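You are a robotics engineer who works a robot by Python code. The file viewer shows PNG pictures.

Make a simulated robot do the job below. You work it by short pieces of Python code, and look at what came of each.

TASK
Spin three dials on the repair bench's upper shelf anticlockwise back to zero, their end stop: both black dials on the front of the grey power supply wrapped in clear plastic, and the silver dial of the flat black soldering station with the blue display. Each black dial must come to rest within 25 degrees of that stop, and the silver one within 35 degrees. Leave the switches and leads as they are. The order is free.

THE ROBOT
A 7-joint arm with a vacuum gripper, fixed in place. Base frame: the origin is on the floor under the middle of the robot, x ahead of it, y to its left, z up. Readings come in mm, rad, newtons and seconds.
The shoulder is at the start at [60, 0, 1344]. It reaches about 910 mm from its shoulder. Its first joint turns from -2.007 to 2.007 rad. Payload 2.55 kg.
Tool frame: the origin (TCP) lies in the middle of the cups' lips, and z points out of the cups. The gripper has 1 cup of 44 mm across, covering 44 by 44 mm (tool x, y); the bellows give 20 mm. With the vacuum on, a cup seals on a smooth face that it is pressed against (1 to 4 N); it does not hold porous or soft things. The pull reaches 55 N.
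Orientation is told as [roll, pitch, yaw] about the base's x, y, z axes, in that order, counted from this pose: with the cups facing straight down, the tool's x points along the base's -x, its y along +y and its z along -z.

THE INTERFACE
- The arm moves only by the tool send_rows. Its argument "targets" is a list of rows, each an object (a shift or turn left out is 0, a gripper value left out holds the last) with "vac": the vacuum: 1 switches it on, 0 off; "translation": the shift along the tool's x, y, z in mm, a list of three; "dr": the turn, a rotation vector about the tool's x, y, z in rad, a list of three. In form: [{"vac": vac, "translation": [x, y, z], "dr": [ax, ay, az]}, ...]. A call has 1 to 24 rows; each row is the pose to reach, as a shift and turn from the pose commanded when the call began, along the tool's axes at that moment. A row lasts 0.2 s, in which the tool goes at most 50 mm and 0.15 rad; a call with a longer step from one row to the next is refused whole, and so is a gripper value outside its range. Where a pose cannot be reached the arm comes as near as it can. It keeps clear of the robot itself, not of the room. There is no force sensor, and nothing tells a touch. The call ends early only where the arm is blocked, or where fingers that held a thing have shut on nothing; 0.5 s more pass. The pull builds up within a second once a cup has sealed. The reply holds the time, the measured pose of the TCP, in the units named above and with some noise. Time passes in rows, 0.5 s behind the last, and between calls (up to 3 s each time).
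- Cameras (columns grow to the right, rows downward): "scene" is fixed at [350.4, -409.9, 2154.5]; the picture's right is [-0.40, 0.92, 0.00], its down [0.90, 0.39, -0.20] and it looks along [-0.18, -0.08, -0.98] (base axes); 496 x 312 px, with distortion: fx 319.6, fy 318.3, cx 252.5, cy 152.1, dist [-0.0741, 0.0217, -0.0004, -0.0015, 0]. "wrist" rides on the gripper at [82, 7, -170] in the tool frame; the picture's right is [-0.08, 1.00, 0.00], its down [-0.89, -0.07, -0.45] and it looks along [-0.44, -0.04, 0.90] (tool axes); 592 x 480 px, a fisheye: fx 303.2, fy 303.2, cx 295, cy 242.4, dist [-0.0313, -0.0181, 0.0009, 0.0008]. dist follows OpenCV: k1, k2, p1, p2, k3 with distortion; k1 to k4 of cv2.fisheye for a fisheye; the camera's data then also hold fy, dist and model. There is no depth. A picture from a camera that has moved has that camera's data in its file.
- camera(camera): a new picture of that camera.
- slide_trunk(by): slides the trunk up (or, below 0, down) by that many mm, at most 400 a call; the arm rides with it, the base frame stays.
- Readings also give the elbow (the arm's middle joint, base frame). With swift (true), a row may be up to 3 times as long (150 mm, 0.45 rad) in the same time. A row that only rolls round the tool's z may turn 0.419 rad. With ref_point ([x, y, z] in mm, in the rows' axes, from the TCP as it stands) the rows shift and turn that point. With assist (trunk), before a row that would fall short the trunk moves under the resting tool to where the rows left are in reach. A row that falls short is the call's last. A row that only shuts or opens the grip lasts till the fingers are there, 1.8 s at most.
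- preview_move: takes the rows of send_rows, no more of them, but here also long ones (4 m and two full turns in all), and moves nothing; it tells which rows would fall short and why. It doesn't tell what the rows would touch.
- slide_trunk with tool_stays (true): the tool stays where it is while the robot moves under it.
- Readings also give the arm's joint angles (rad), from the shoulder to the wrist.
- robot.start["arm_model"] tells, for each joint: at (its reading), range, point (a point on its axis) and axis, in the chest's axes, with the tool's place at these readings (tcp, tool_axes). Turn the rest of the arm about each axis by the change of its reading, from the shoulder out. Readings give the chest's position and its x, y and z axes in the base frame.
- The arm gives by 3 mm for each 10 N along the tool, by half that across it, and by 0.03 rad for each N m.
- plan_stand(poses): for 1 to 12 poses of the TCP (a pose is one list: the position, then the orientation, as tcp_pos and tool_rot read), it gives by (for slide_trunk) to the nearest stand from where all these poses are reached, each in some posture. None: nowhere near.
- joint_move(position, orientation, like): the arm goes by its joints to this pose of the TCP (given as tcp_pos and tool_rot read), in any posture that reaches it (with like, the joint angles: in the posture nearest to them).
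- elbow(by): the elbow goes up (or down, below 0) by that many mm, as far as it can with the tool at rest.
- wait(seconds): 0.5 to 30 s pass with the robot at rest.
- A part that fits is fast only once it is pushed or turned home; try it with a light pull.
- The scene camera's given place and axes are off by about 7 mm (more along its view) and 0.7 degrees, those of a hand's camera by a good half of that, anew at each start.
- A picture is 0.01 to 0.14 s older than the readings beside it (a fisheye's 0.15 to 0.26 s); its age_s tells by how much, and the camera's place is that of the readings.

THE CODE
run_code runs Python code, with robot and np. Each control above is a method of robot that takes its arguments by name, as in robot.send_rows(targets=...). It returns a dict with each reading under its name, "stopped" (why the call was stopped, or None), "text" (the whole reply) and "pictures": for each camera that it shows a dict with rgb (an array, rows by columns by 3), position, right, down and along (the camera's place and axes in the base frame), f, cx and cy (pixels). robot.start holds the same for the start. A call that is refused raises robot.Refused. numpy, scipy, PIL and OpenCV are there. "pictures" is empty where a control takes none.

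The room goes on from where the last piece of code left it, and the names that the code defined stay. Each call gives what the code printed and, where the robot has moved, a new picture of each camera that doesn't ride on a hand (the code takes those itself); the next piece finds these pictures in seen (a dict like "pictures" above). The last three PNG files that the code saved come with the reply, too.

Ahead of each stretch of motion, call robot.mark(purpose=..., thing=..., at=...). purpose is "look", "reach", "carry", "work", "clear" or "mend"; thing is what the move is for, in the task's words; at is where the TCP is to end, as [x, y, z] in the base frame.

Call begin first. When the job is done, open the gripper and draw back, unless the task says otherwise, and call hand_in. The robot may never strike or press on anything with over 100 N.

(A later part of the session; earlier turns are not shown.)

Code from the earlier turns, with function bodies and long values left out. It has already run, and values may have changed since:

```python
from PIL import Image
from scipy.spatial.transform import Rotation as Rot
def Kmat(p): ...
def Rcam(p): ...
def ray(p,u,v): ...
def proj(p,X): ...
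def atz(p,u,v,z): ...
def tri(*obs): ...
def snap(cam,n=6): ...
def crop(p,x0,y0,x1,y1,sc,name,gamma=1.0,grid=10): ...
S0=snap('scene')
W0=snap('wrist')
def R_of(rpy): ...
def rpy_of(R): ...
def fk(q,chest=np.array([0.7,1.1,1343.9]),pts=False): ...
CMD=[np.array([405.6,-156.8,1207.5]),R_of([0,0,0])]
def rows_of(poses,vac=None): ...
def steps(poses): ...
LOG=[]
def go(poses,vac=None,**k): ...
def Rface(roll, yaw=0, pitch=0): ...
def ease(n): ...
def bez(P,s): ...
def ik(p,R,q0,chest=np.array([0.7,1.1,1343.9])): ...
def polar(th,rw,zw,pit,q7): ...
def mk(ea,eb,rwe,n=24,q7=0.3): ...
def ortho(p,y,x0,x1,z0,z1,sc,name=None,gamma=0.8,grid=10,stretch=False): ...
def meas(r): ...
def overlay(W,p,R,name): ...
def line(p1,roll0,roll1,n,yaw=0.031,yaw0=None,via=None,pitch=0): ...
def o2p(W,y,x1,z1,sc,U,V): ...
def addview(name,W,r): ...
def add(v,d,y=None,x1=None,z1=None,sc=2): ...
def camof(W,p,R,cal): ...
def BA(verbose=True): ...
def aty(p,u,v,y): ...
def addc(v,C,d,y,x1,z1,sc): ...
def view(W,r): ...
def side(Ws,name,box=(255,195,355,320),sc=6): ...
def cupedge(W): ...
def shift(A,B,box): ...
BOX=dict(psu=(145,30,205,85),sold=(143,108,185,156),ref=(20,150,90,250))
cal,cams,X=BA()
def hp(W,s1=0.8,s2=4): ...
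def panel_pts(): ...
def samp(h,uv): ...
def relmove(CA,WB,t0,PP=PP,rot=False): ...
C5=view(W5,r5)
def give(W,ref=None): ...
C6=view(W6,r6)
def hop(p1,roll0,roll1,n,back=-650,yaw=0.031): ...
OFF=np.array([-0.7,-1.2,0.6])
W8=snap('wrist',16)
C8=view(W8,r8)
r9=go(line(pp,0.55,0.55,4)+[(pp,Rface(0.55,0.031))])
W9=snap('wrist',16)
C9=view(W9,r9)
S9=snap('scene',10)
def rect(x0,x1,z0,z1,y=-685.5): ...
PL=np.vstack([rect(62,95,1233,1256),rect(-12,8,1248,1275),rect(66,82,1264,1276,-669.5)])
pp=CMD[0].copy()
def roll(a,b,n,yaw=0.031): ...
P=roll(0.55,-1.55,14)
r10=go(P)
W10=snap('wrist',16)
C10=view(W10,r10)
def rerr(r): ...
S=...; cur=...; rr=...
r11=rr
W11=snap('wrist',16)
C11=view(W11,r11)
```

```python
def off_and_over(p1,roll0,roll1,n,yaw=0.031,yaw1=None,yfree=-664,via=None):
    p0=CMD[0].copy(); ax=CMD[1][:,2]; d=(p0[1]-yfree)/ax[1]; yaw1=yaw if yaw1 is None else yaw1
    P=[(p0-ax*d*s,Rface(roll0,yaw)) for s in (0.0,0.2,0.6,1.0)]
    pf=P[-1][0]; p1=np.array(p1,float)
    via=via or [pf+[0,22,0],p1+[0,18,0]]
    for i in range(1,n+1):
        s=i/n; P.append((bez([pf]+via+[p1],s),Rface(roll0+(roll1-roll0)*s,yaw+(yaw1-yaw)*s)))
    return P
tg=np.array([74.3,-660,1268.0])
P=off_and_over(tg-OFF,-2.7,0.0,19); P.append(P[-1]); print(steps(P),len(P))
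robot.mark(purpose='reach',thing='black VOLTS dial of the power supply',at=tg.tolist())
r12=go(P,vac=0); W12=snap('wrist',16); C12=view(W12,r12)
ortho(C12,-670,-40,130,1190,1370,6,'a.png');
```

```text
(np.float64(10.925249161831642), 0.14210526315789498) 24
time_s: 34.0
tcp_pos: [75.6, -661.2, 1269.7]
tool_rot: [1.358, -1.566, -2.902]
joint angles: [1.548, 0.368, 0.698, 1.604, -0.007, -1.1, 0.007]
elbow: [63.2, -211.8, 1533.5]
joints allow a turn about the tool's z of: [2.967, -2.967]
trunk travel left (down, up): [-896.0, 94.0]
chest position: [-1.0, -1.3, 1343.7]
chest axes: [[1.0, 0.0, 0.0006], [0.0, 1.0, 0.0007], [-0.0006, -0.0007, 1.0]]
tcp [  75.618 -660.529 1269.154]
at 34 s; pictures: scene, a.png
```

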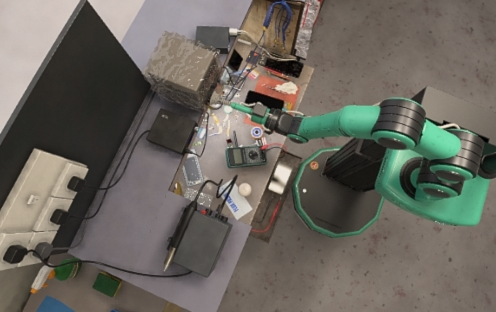

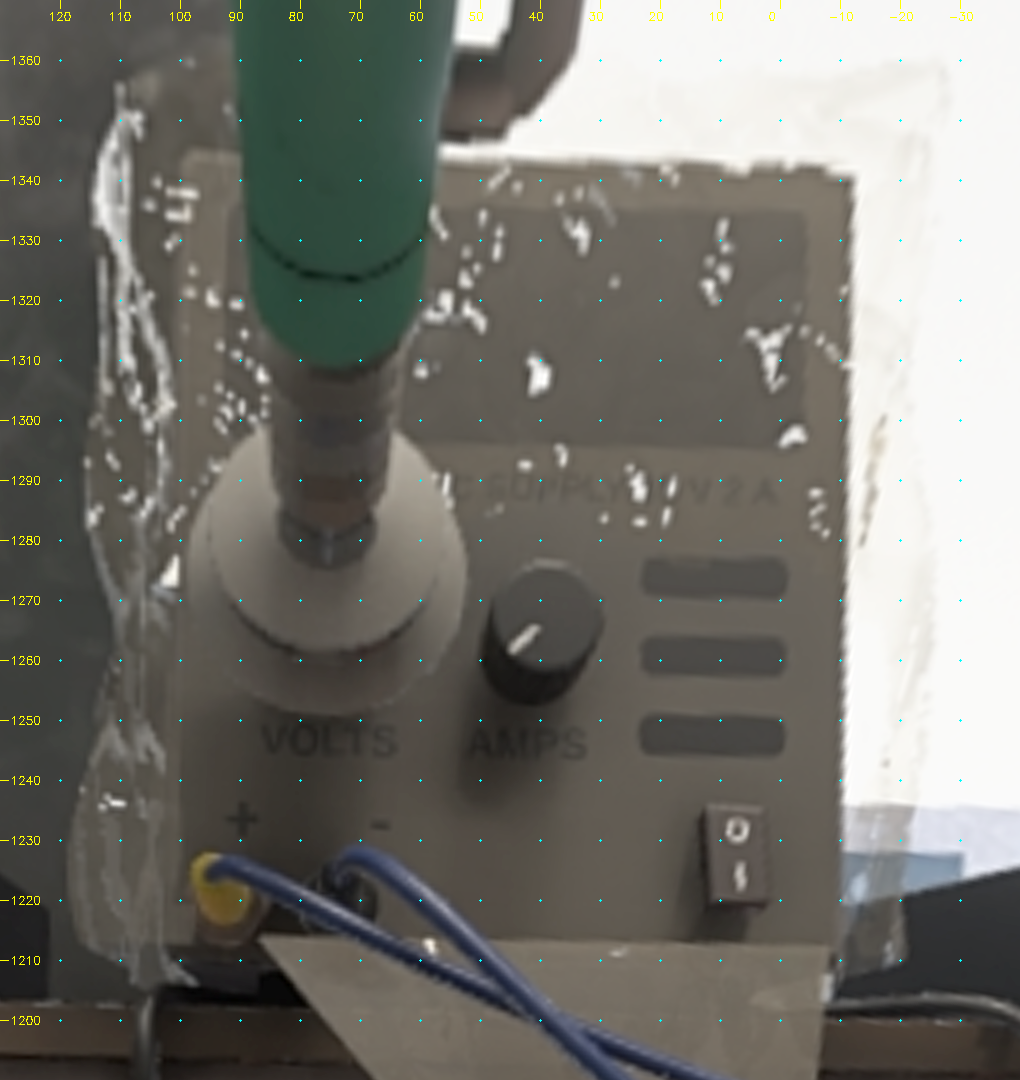

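```python
def go2(poses,vacs):
    rows=rows_of(poses)
    for r_,v in zip(rows,vacs): r_['vac']=v
    r=robot.send_rows(targets=rows); print(r['text']); LOG.append(r)
    CMD[0],CMD[1]=np.array(poses[-1][0]),np.array(poses[-1][1]); return r
pp=np.array([75.0,-690.0,1266.8])
robot.mark(purpose='work',thing='black VOLTS dial of the power supply',at=[74.8,-690,1268])
P=line(pp,0,0,7)+[(pp,Rface(0,0.031))]+[(pp,Rface(-2.27*s,0.031)) for s in ease(15)]
print(steps(P))
r13=go2(P,[0]*3+[1]*(len(P)-3)); W13=snap('wrist',16); C13=view(W13,r13)
print(rerr(r13),cupedge(W13))
S=snap('scene',10)
for k,b in BOX.items(): print(k,shift(S0['rgb'],S['rgb'],b))
ortho(C13,-670,-40,130,1190,1370,6,'a.png');
crop(W13,0,0,592,480,2,'w.png',0.8,50)
```

```text
(np.float64(5.549713966605381), 0.18899851851851857)
time_s: 39.0
tcp_pos: [73.1, -691.1, 1269.5]
tool_rot: [-1.569, 0.699, 0.028]
joint angles: [1.555, 0.447, 0.674, 1.482, -0.017, -1.031, -2.262]
elbow: [61.5, -222.9, 1522.7]
joints allow a turn about the tool's z of: [5.236, -0.698]
trunk travel left (down, up): [-896.0, 94.0]
chest position: [-1.9, 0.3, 1343.6]
chest axes: [[1.0, -0.0001, 0.0011], [0.0001, 1.0, 0.0], [-0.0011, 0.0, 1.0]]
tcp [  73.298 -690.5   1269.533]
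[-0.004  0.002  0.   ] 218.4000000000035
psu (0.994, array([-0.003, -0.01 ], dtype=float32))
sold (0.999, array([0.  , 0.01], dtype=float32))
ref (1.0, array([ 0.015, -0.003], dtype=float32))
at 39 s; pictures: scene, a.png, w.png
```

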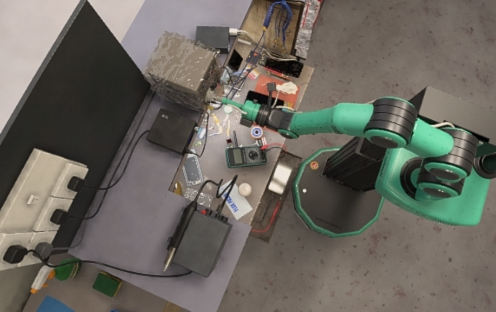

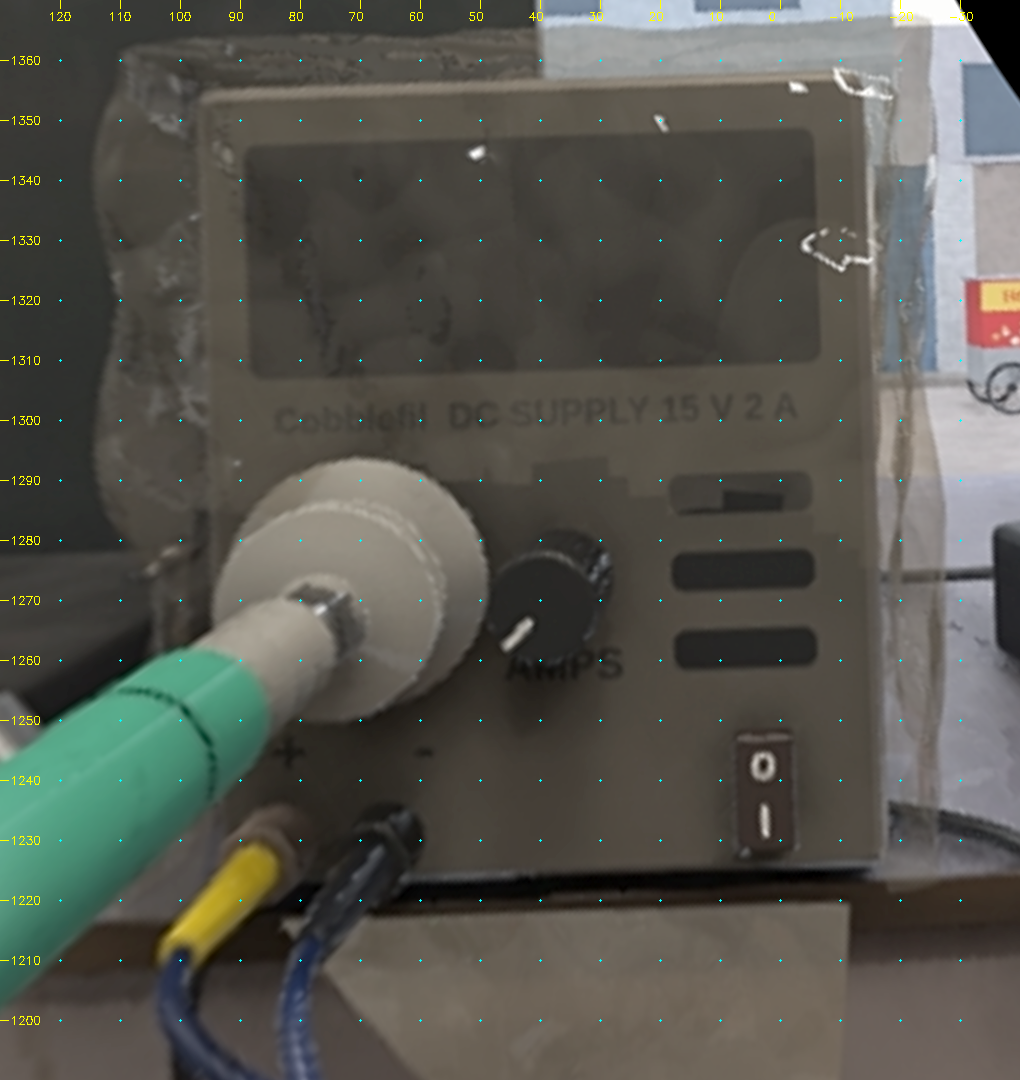

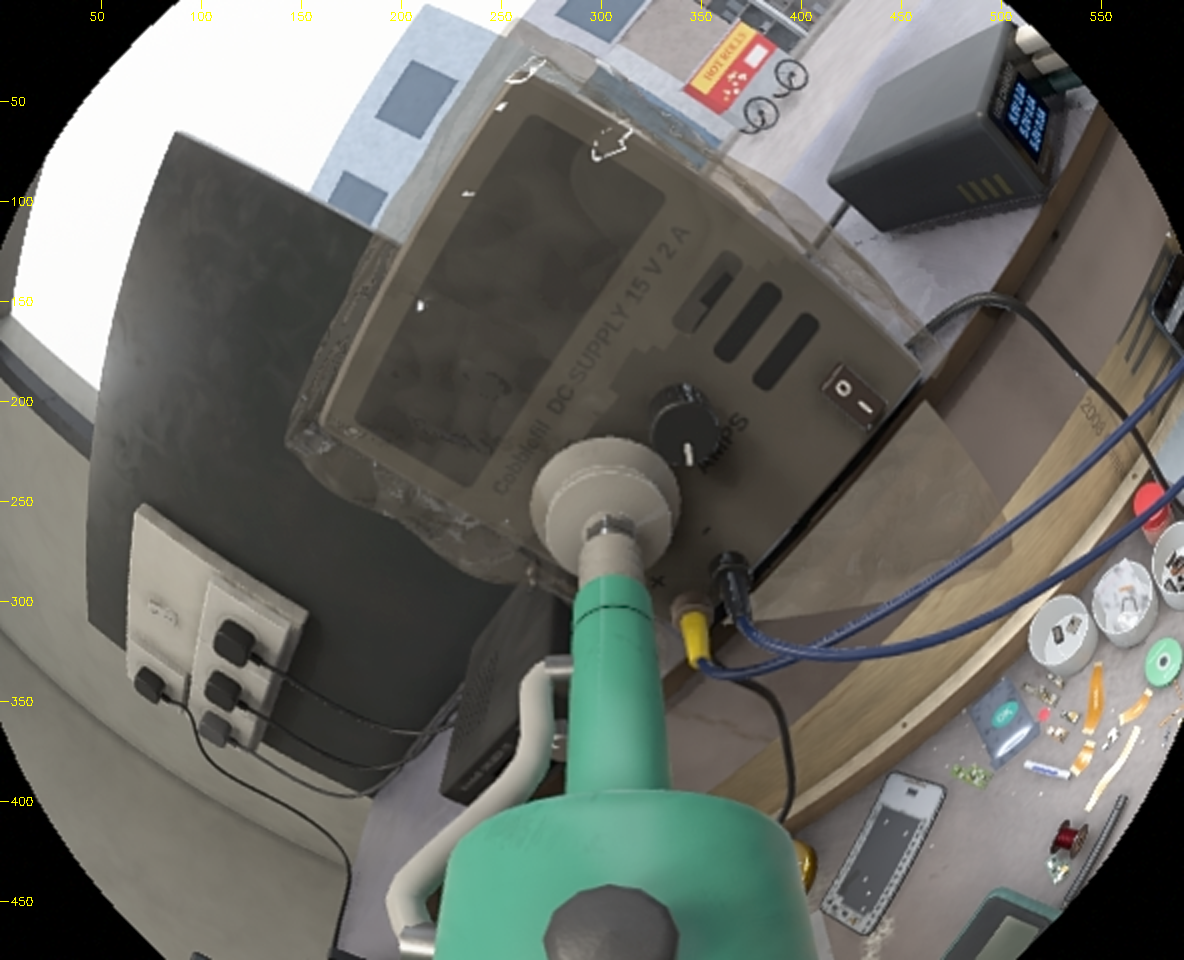

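```python
ims=[ortho(C,-680,130,270,1185,1255,7,gamma=0.65) for C in (cams['1'],cams['2'],C5)]
Image.fromarray(np.vstack(ims)).save('a.png')
ims=[ortho(C,-680,130,270,1185,1255,7,gamma=0.65) for C in (C8,C12,C6)]
Image.fromarray(np.vstack(ims)).save('b.png')
```

```text
at 39 s; pictures: a.png, b.png
```

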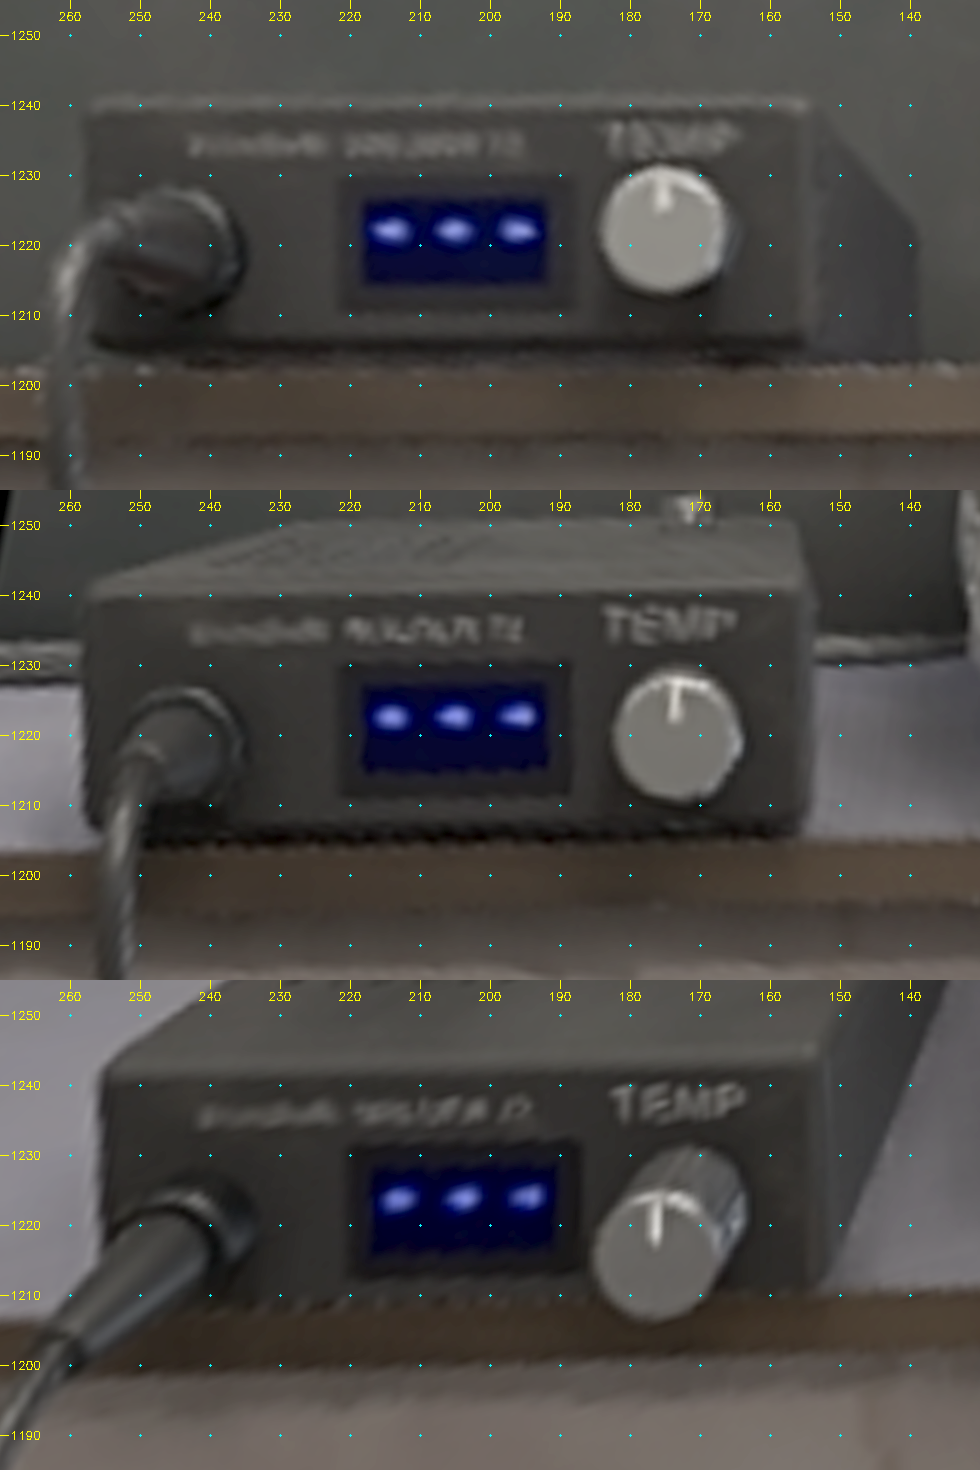

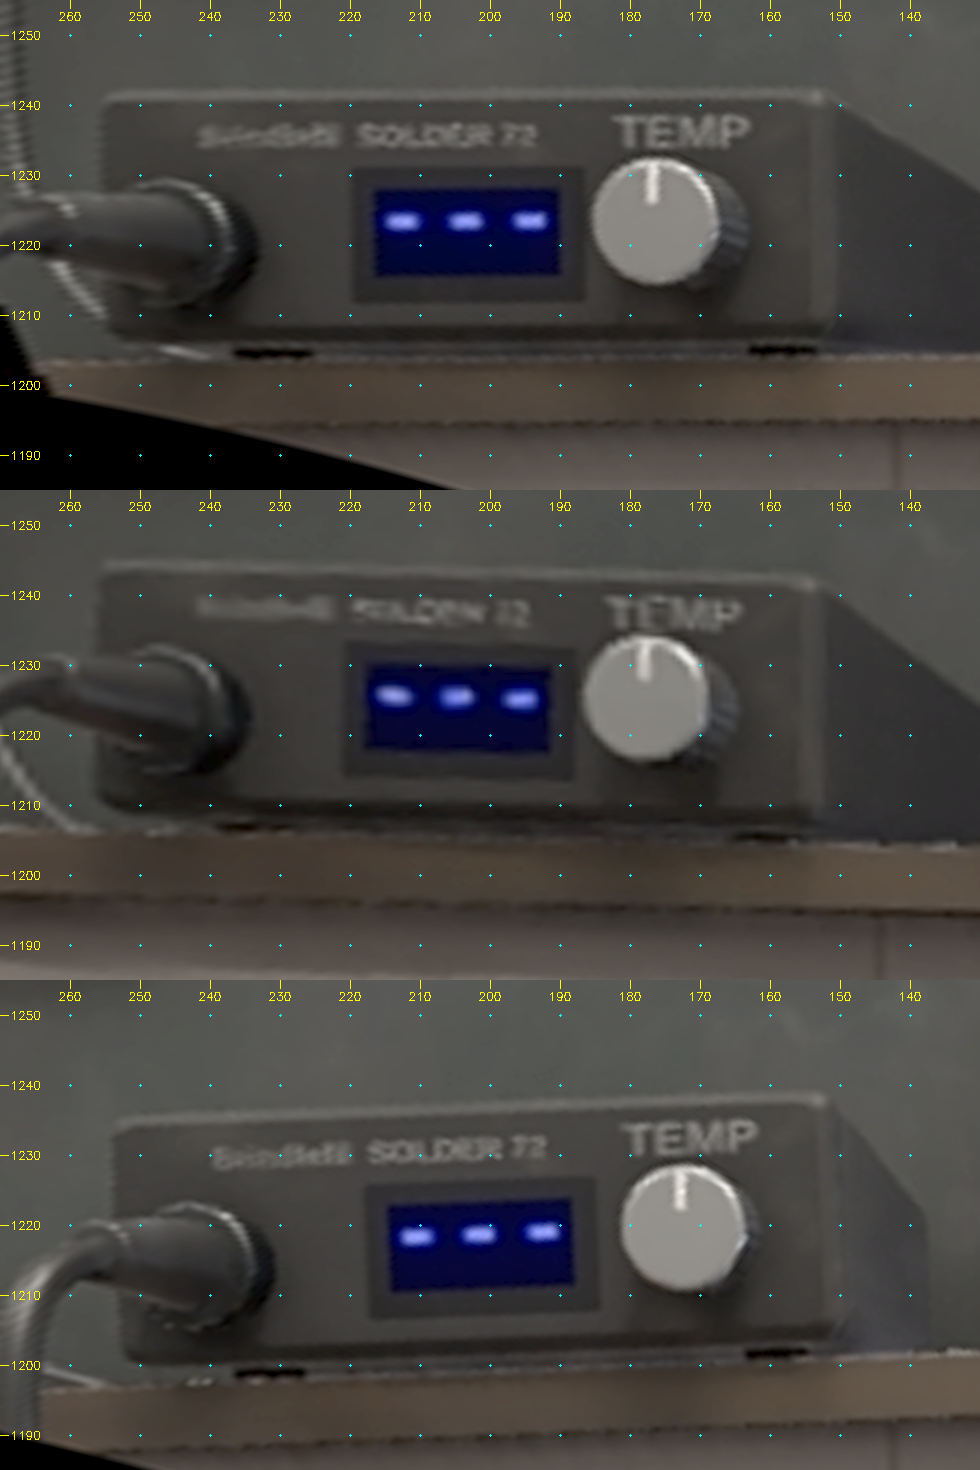

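```python
print(tri((C5,*o2p(C5,-680,270,1255,7,654,1256-980)),(C8,*o2p(C8,-680,270,1255,7,654,221))))
tg=np.array([171.7,-655,1221.6]); OFF=np.array([-0.2,-1.3,1.2])
P=off_and_over(tg-OFF,-2.27,0.52,19,yaw1=0.045,via=[np.array([85,-632,1273.]),np.array([172,-625,1262.]),np.array([171,-635,1221.])]); P.append(P[-1]); print(steps(P),len(P))
print(min(np.hypot(p[0]-92,p[2]-1224) for p,R in P))
print(robot.preview_move(targets=rows_of(P))['text'])
robot.mark(purpose='reach',thing='silver dial of the soldering station',at=tg.tolist())
r14=go(P,vac=0); W14=snap('wrist',16); C14=view(W14,r14)
ortho(C14,-670,10,270,1180,1310,4.5,'a.png');
crop(W14,0,0,592,480,2,'w.png',0.8,50)
```

```text
(array([ 172.095, -671.65 , 1222.141]), [0.3, 0.3])
(np.float64(10.404999201744438), 0.14684395063624647) 24
43.538067409860744
every row is in reach
time_s: 45.0
tcp_pos: [171.9, -654.9, 1222.2]
tool_rot: [1.559, -1.044, -3.091]
joint angles: [1.312, 0.494, 0.757, 1.475, 0.237, -1.161, 0.429]
elbow: [119.3, -226.0, 1496.1]
joints allow a turn about the tool's z of: [2.443, -3.316]
trunk travel left (down, up): [-896.0, 94.0]
chest position: [-0.4, -0.7, 1344.3]
chest axes: [[1.0, 0.0, 0.0002], [0.0, 1.0, 0.0008], [-0.0002, -0.0008, 1.0]]
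tcp [ 172.209 -655.156 1221.721]
at 45 s; pictures: scene, a.png, w.png
```

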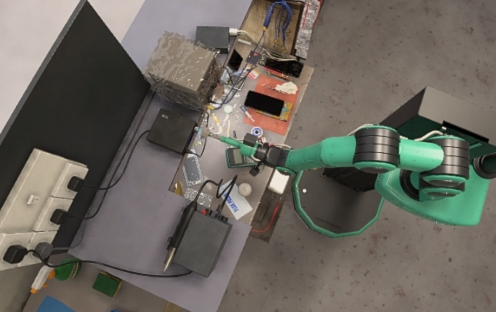

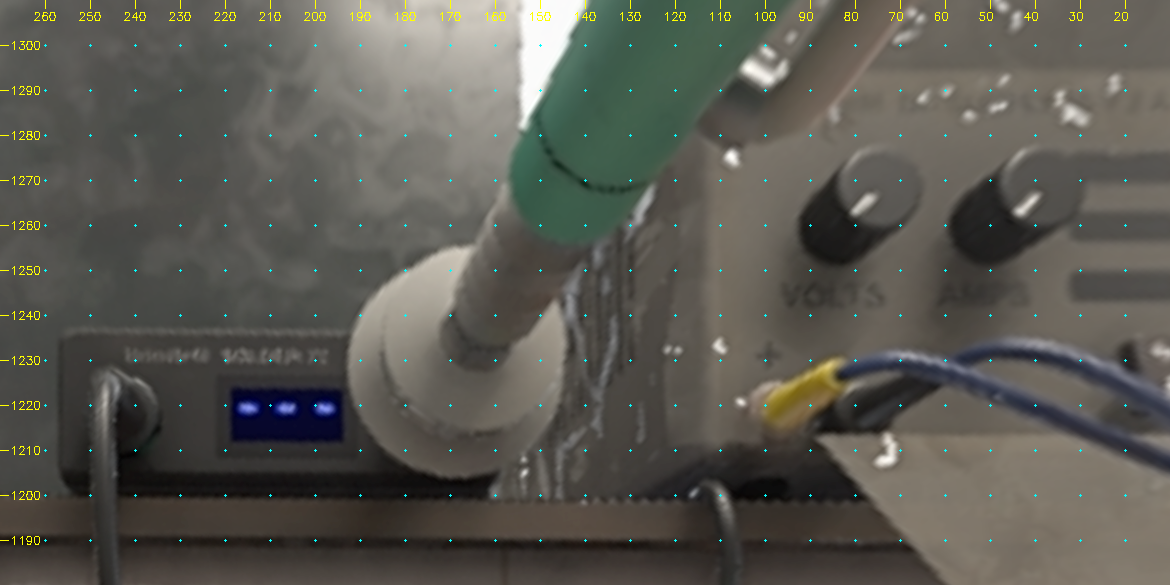

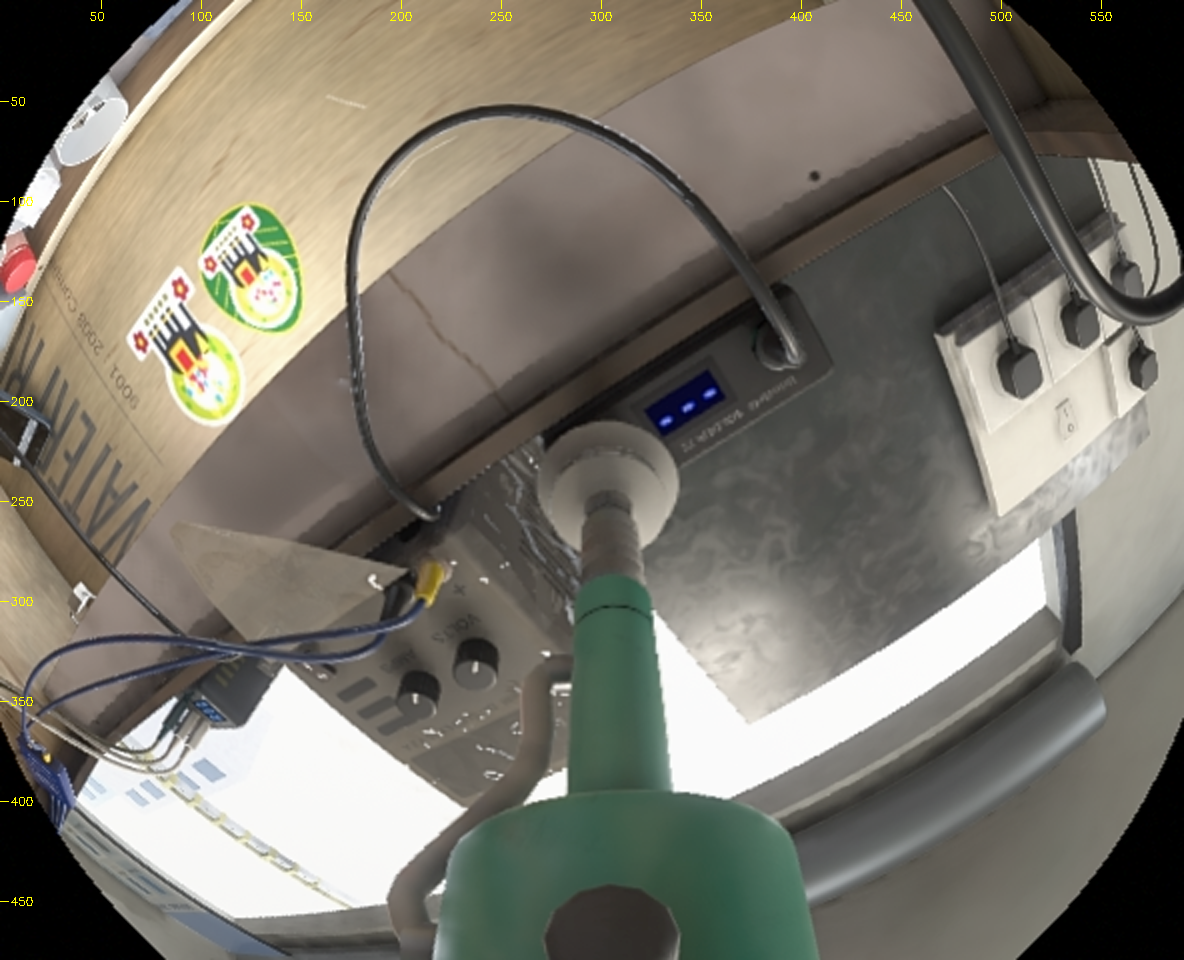

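```python
d2=aty(C14,*o2p(C14,-670,270,1310,4.5,286,408),-681.7); print('d2 now',d2,'before',X['d2'],tri((C5,*o2p(C5,-680,270,1255,7,463,1197-980)),(C8,*o2p(C8,-680,270,1255,7,466,221))))
pp=np.array([173.1,-691.5,1220.3])
robot.mark(purpose='reach',thing='silver dial of the soldering station',at=[173,-691.5,1221.6])
P=line(pp,0.52,0.52,8,yaw=0.045); P.append(P[-1])
r15=go2(P,[0]*4+[1]*5); W15=snap('wrist',16); C15=view(W15,r15)
print(cupedge(W15))
S=snap('scene',10)
BOX['sold']=(143,108,178,150)
for k,b in BOX.items(): print(k,shift(S0['rgb'],S['rgb'],b))
ortho(C15,-681.7,130,270,1185,1265,7,'a.png');
side([W9,W15],'c.png')
print(robot.preview_move(targets=rows_of(roll(0.52,-2.75,22,0.045)))['text'])
```

```text
d2 now [ 206.066 -681.7   1223.52 ] before [ 205.432 -681.571 1222.393] (array([ 204.082, -680.738, 1223.466]), [0.2, 0.2])
time_s: 46.9
tcp_pos: [173.0, -690.5, 1220.6]
tool_rot: [1.563, -1.048, -3.093]
joint angles: [1.332, 0.592, 0.7, 1.351, 0.225, -1.079, 0.415]
elbow: [117.2, -241.4, 1482.2]
joints allow a turn about the tool's z of: [2.618, -3.316]
trunk travel left (down, up): [-896.0, 94.0]
chest position: [-0.6, -1.6, 1344.0]
chest axes: [[1.0, 0.0, 0.0003], [0.0, 1.0, 0.0004], [-0.0003, -0.0004, 1.0]]
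tcp [ 172.581 -690.909 1221.235]
215.20000000000277
psu (0.994, array([-0.019, -0.007], dtype=float32))
sold (0.991, array([-0.103, -0.048], dtype=float32))
ref (1.0, array([0.009, 0.001], dtype=float32))
would fall short: row 21, 22 (row 21: joint 3, 7 at its end (1 is at the shoulder); short by 1.0 mm and 0.401 rad; another posture of the arm reaches the last pose; with assist the robot looks for a place from which the rows are in reach)
at 47 s; pictures: scene, a.png, c.png
```

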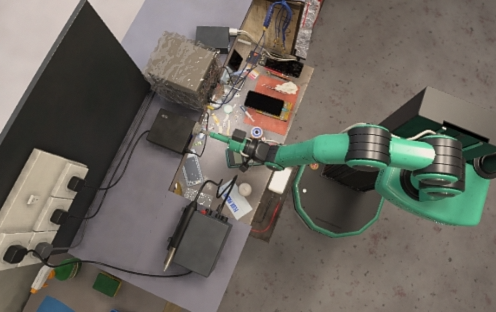

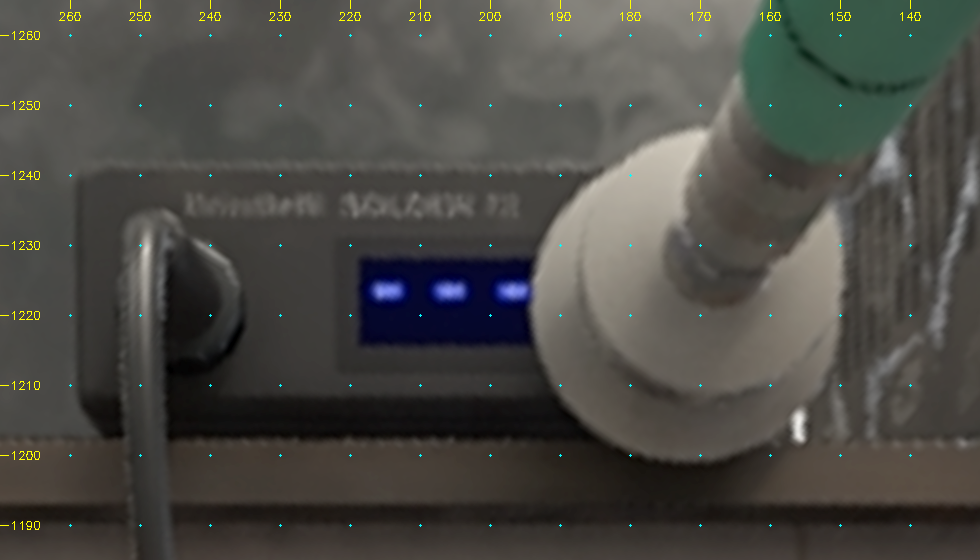

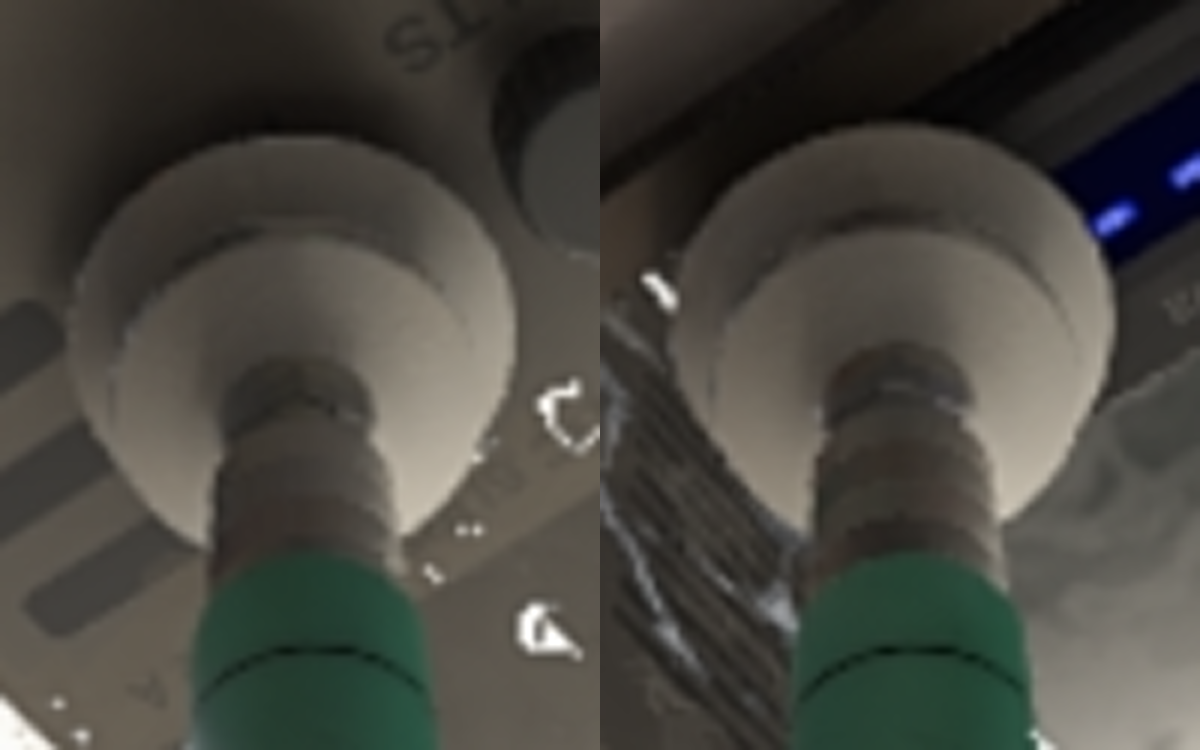

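```python
S15=snap('scene',16)
for b in [(157,110,172,122),(142,130,156,146),(152,140,176,156),(156,104,170,114)]: print(b,shift(S0['rgb'],S15['rgb'],b))
side([S0,S15],'c.png',(135,100,215,165),8)
ct=camof(W0,np.zeros(3),np.eye(3),cal)
for d in (0,4,8,10,12,14): print(d,proj(ct,[22,1.7,-0.5-d]))
PS=np.vstack([rect(197,222,1212,1238,-681.7),rect(225,240,1232,1244,-680.5),rect(253,262,1225,1244,-680)])
print(relmove(C14,W15,[1,-34,-0.3],PS))
print(robot.preview_move(targets=rows_of(roll(0.52,-2.6,22,0.045)))['text'])
```

```text
(157, 110, 172, 122) (0.953, array([-0.165, -0.112], dtype=float32))
(142, 130, 156, 146) (0.996, array([-0.024, -0.019], dtype=float32))
(152, 140, 176, 156) (0.994, array([-0.037, -0.063], dtype=float32))
(156, 104, 170, 114) (0.99, array([-0.118, -0.097], dtype=float32))
0 [[303.824 210.198]]
4 [[303.948 212.589]]
8 [[304.077 215.084]]
10 [[304.143 216.373]]
12 [[304.211 217.689]]
14 [[304.28  219.036]]
(array([  0.837, -33.985,  -1.248]), np.float64(0.18690683957369653))
every row is in reach
at 47 s; pictures: scene, c.png
```

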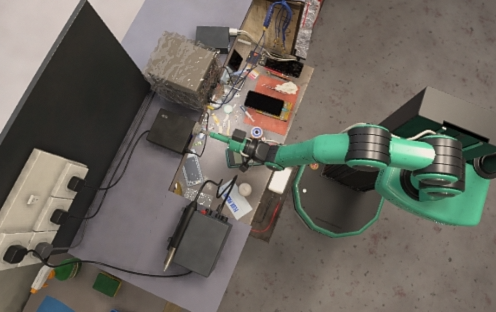

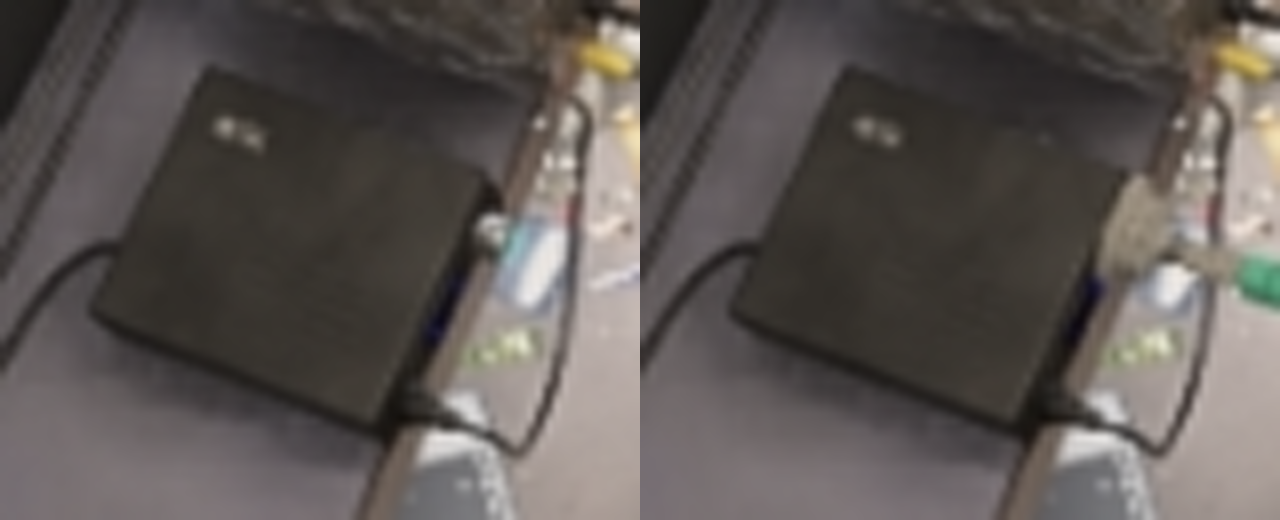

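```python
robot.mark(purpose='work',thing='silver dial of the soldering station',at=[173,-691,1221.6])
r16=go(roll(0.52,-1.58,14,0.045)); W16=snap('wrist',16); C16=view(W16,r16)
print(rerr(r16),cupedge(W16))
S16=snap('scene',16)
SB=[(157,110,172,122),(142,130,156,146),(152,140,176,156),(156,104,170,114)]
for b in SB: print(b,shift(S0['rgb'],S16['rgb'],b))
side([S0,S16],'c.png',(135,100,215,165),8)
crop(W16,0,0,592,480,2,'w.png',0.8,50)
side([W15,W16],'b.png')
```

```text
time_s: 50.1
tcp_pos: [172.4, -692.4, 1222.6]
tool_rot: [-1.574, 0.006, 0.051]
joint angles: [1.337, 0.621, 0.649, 1.386, 0.209, -1.098, -1.676]
elbow: [117.1, -246.6, 1482.7]
joints allow a turn about the tool's z of: [4.712, -1.222]
trunk travel left (down, up): [-896.0, 94.0]
chest position: [-0.5, -1.4, 1344.0]
chest axes: [[1.0, 0.0, 0.0002], [0.0, 1.0, 0.0002], [-0.0002, -0.0002, 1.0]]
tcp [ 172.793 -692.729 1223.046]
[ 0.003 -0.006  0.003] 215.65000000000288
(157, 110, 172, 122) (0.922, array([-0.225, -0.186], dtype=float32))
(142, 130, 156, 146) (0.994, array([-0.028,  0.026], dtype=float32))
(152, 140, 176, 156) (0.988, array([-0.04 , -0.156], dtype=float32))
(156, 104, 170, 114) (0.987, array([-0.122, -0.134], dtype=float32))
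at 50 s; pictures: scene, c.png, w.png, b.png
```

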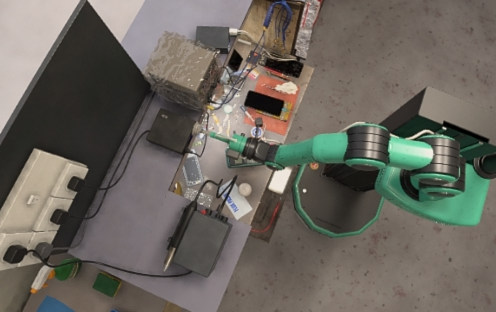

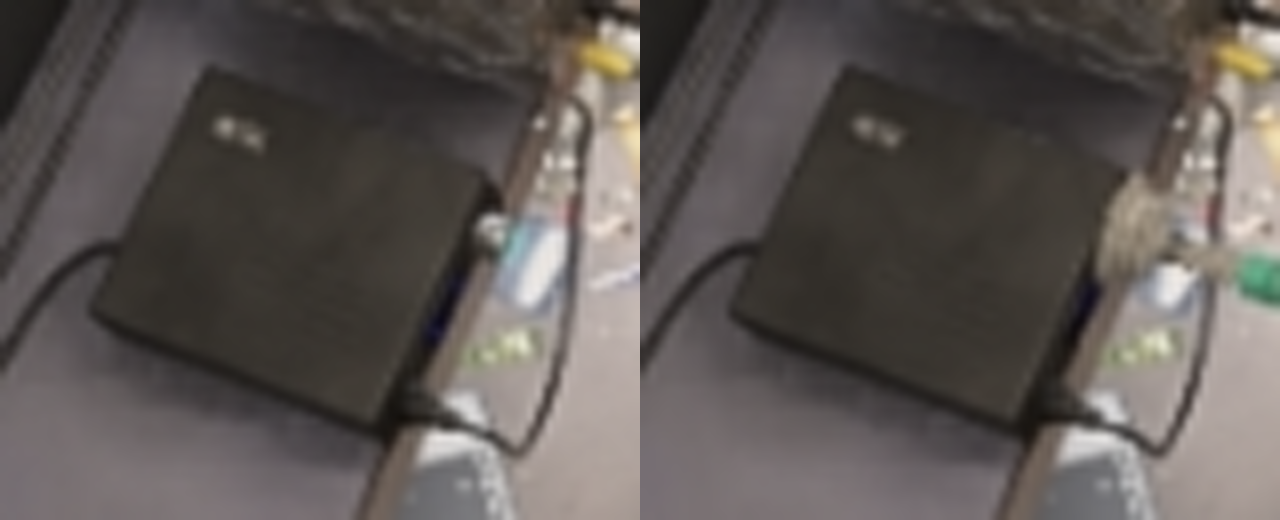

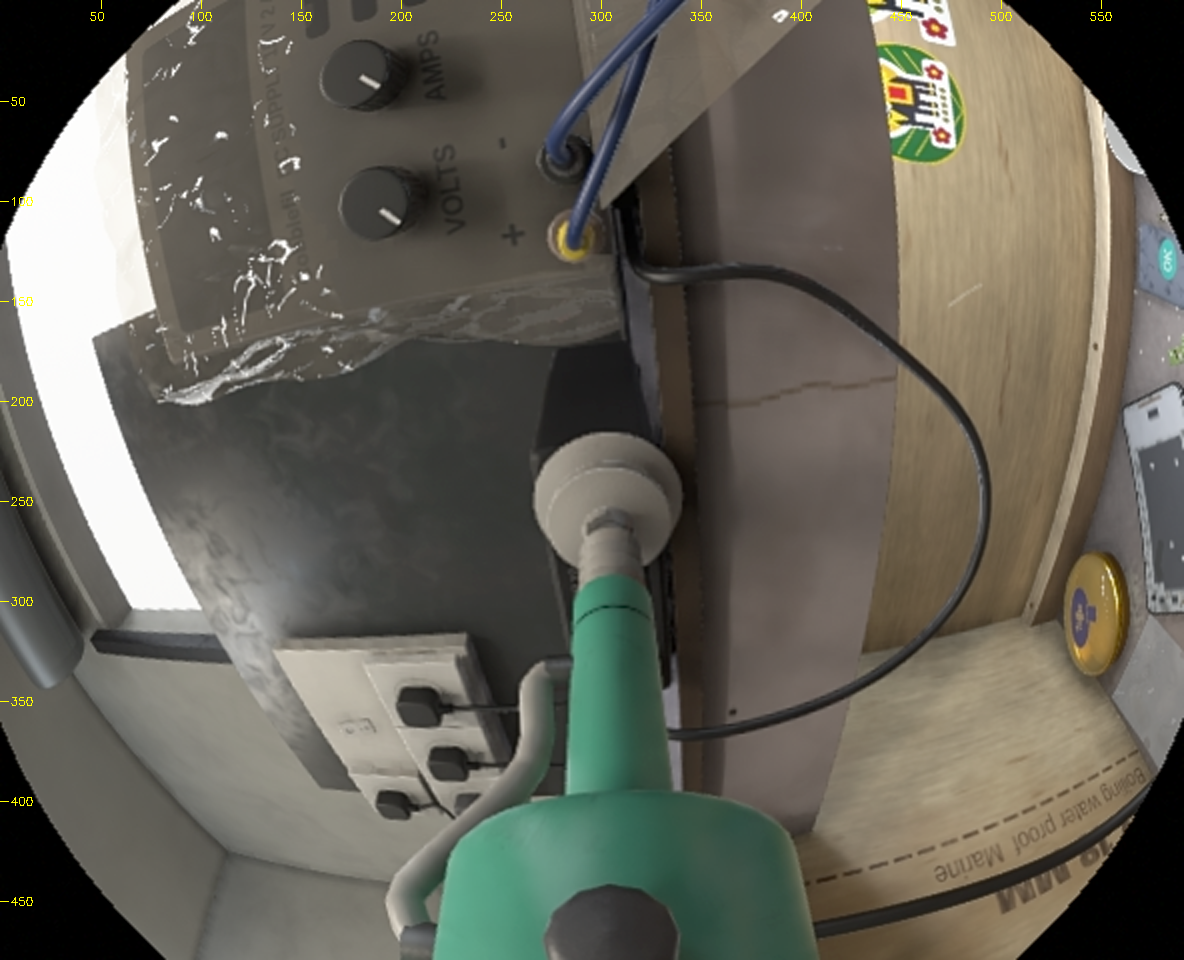

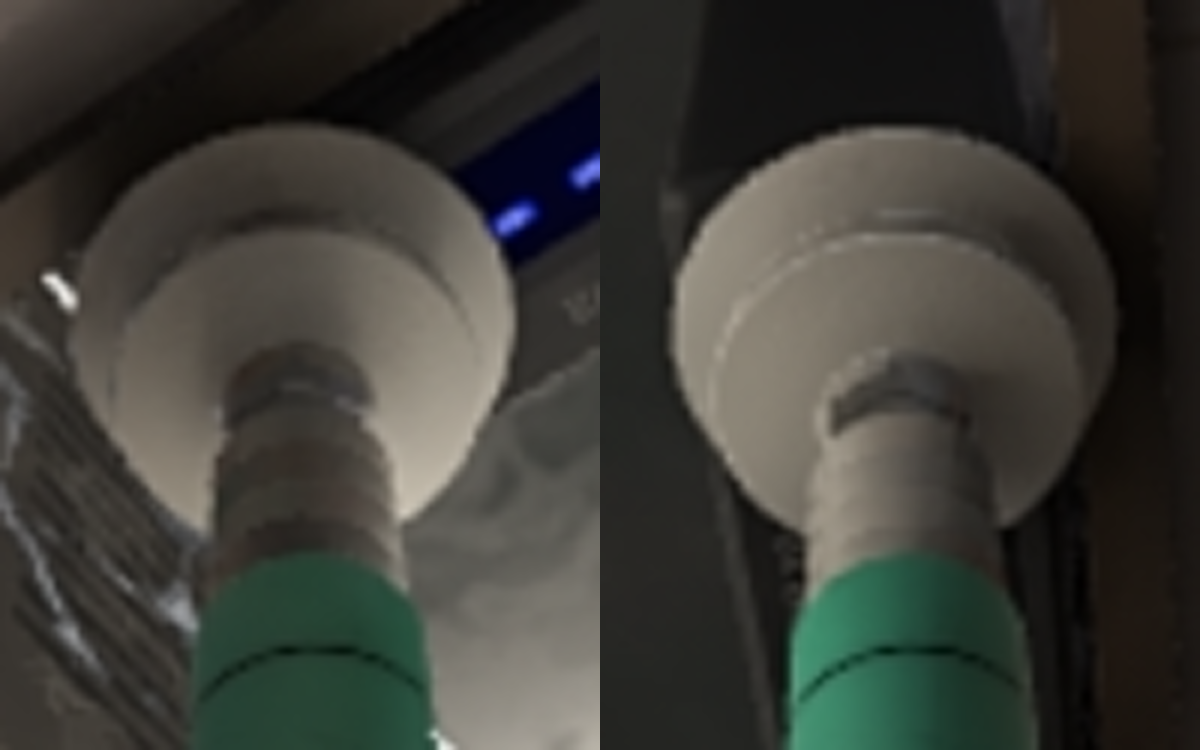

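```python
cur=-1.58
for nxt in (-2.2,-2.76):
    rr=go(roll(cur,nxt,4,0.045)); cur=nxt
    S=snap('scene',8); e=rerr(rr)
    try: sh=[shift(S0['rgb'],S['rgb'],b)[1] for b in SB]
    except Exception as ex: print(ex); break
    print(e,sh)
    if abs(e[2])>0.012 or np.abs(sh).max()>0.8: break
r17=rr; W17=snap('wrist',16); C17=view(W17,r17); print(cupedge(W17))
side([S0,S],'c.png',(135,100,215,165),8)
crop(W17,0,0,592,480,2,'w.png',0.8,50)
```

```text
time_s: 51.3
tcp_pos: [172.7, -691.4, 1220.4]
tool_rot: [-1.573, 0.624, 0.046]
joint angles: [1.337, 0.628, 0.635, 1.396, 0.209, -1.101, -2.292]
elbow: [119.5, -244.2, 1483.4]
joints allow a turn about the tool's z of: [5.236, -0.698]
trunk travel left (down, up): [-896.0, 94.0]
chest position: [-0.6, -1.6, 1344.0]
chest axes: [[1.0, 0.0, 0.0003], [0.0, 1.0, 0.0003], [-0.0003, -0.0003, 1.0]]
[ 0.003 -0.001  0.005] [array([-0.251, -0.127], dtype=float32), array([-0.021, -0.021], dtype=float32), array([-0.083, -0.142], dtype=float32), array([-0.102, -0.132], dtype=float32)]
time_s: 52.5
tcp_pos: [172.7, -691.1, 1220.6]
tool_rot: [-1.572, 1.193, 0.047]
joint angles: [1.335, 0.632, 0.621, 1.408, 0.211, -1.101, -2.861]
elbow: [121.1, -248.4, 1483.3]
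joints allow a turn about the tool's z of: [5.76, 0.0]
trunk travel left (down, up): [-896.0, 94.0]
chest position: [-0.5, -1.6, 1344.0]
chest axes: [[1.0, 0.0, 0.0002], [0.0, 1.0, 0.0004], [-0.0002, -0.0004, 1.0]]
[ 0.003 -0.001 -0.004] [array([-0.323, -0.227], dtype=float32), array([-0.027, -0.03 ], dtype=float32), array([ 0.021, -0.186], dtype=float32), array([-0.162, -0.16 ], dtype=float32)]
tcp [ 172.885 -691.163 1221.271]
214.55000000000263
at 52 s; pictures: scene, c.png, w.png
```

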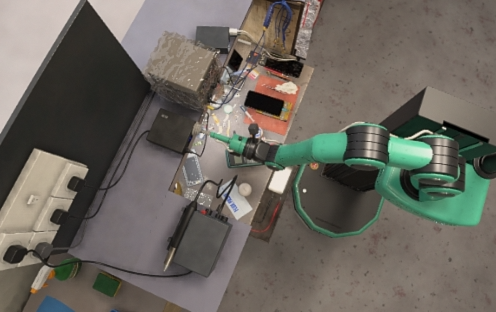

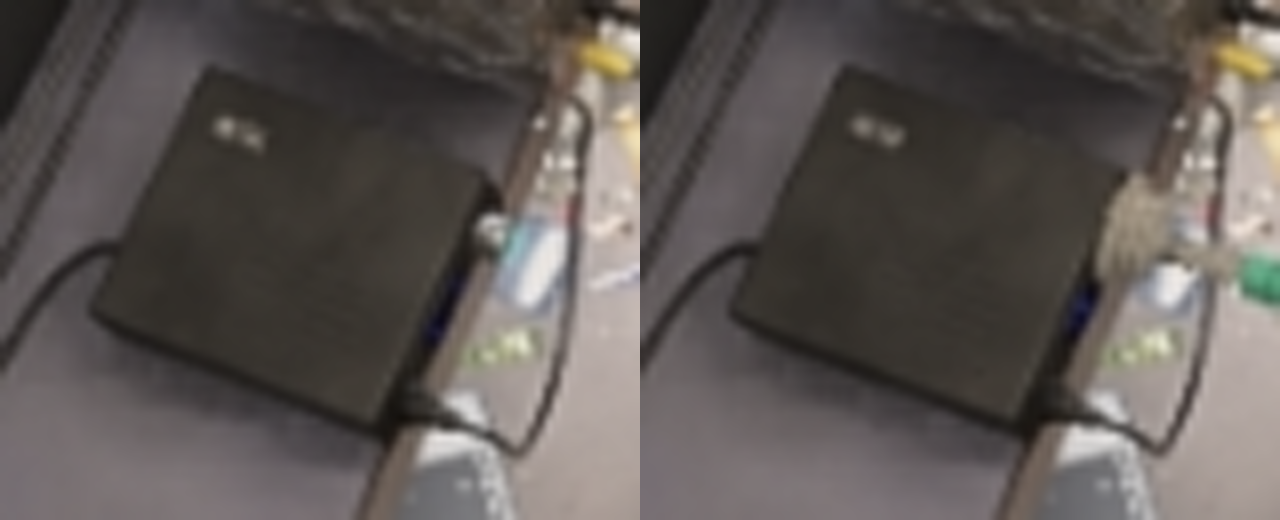

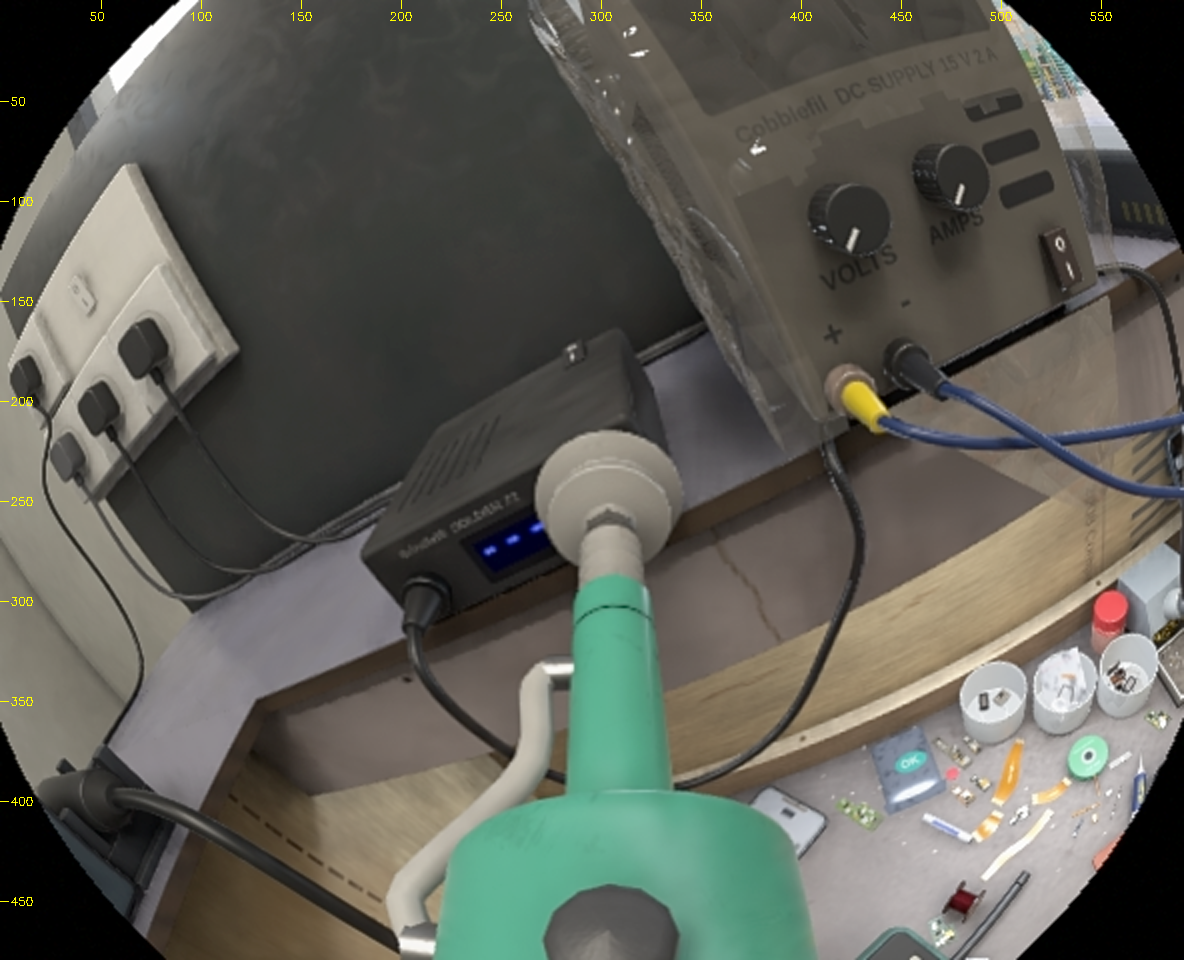

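```python
tg=CMD[0]-CMD[1][:,2]*125
robot.mark(purpose='clear',thing='silver dial of the soldering station',at=tg.tolist())
P=[tuple(CMD)]+line(tg,-2.76,-2.76,9,yaw=0.045); P.append(P[-1])
print(robot.preview_move(targets=rows_of(P))['text'])
r18=go(P,vac=0); W18=snap('wrist',16); C18=view(W18,r18)
ortho(C18,-671,10,270,1180,1310,4.5,'a.png');
ortho(C18,-672,140,210,1195,1250,14,'b.png');
crop(W18,0,0,592,480,2,'w.png',0.8,50)
```

```text
every row is in reach
time_s: 55.3
tcp_pos: [167.8, -567.1, 1223.0]
tool_rot: [-1.569, 1.192, 0.05]
joint angles: [1.257, 0.344, 0.796, 1.799, 0.272, -1.375, -2.817]
elbow: [124.0, -202.2, 1524.3]
joints allow a turn about the tool's z of: [5.76, -0.175]
trunk travel left (down, up): [-896.0, 94.0]
chest position: [-0.5, -1.6, 1344.0]
chest axes: [[1.0, 0.0, 0.0003], [0.0, 1.0, 0.0004], [-0.0003, -0.0004, 1.0]]
tcp [ 167.871 -566.603 1222.921]
at 55 s; pictures: scene, a.png, b.png, w.png
```

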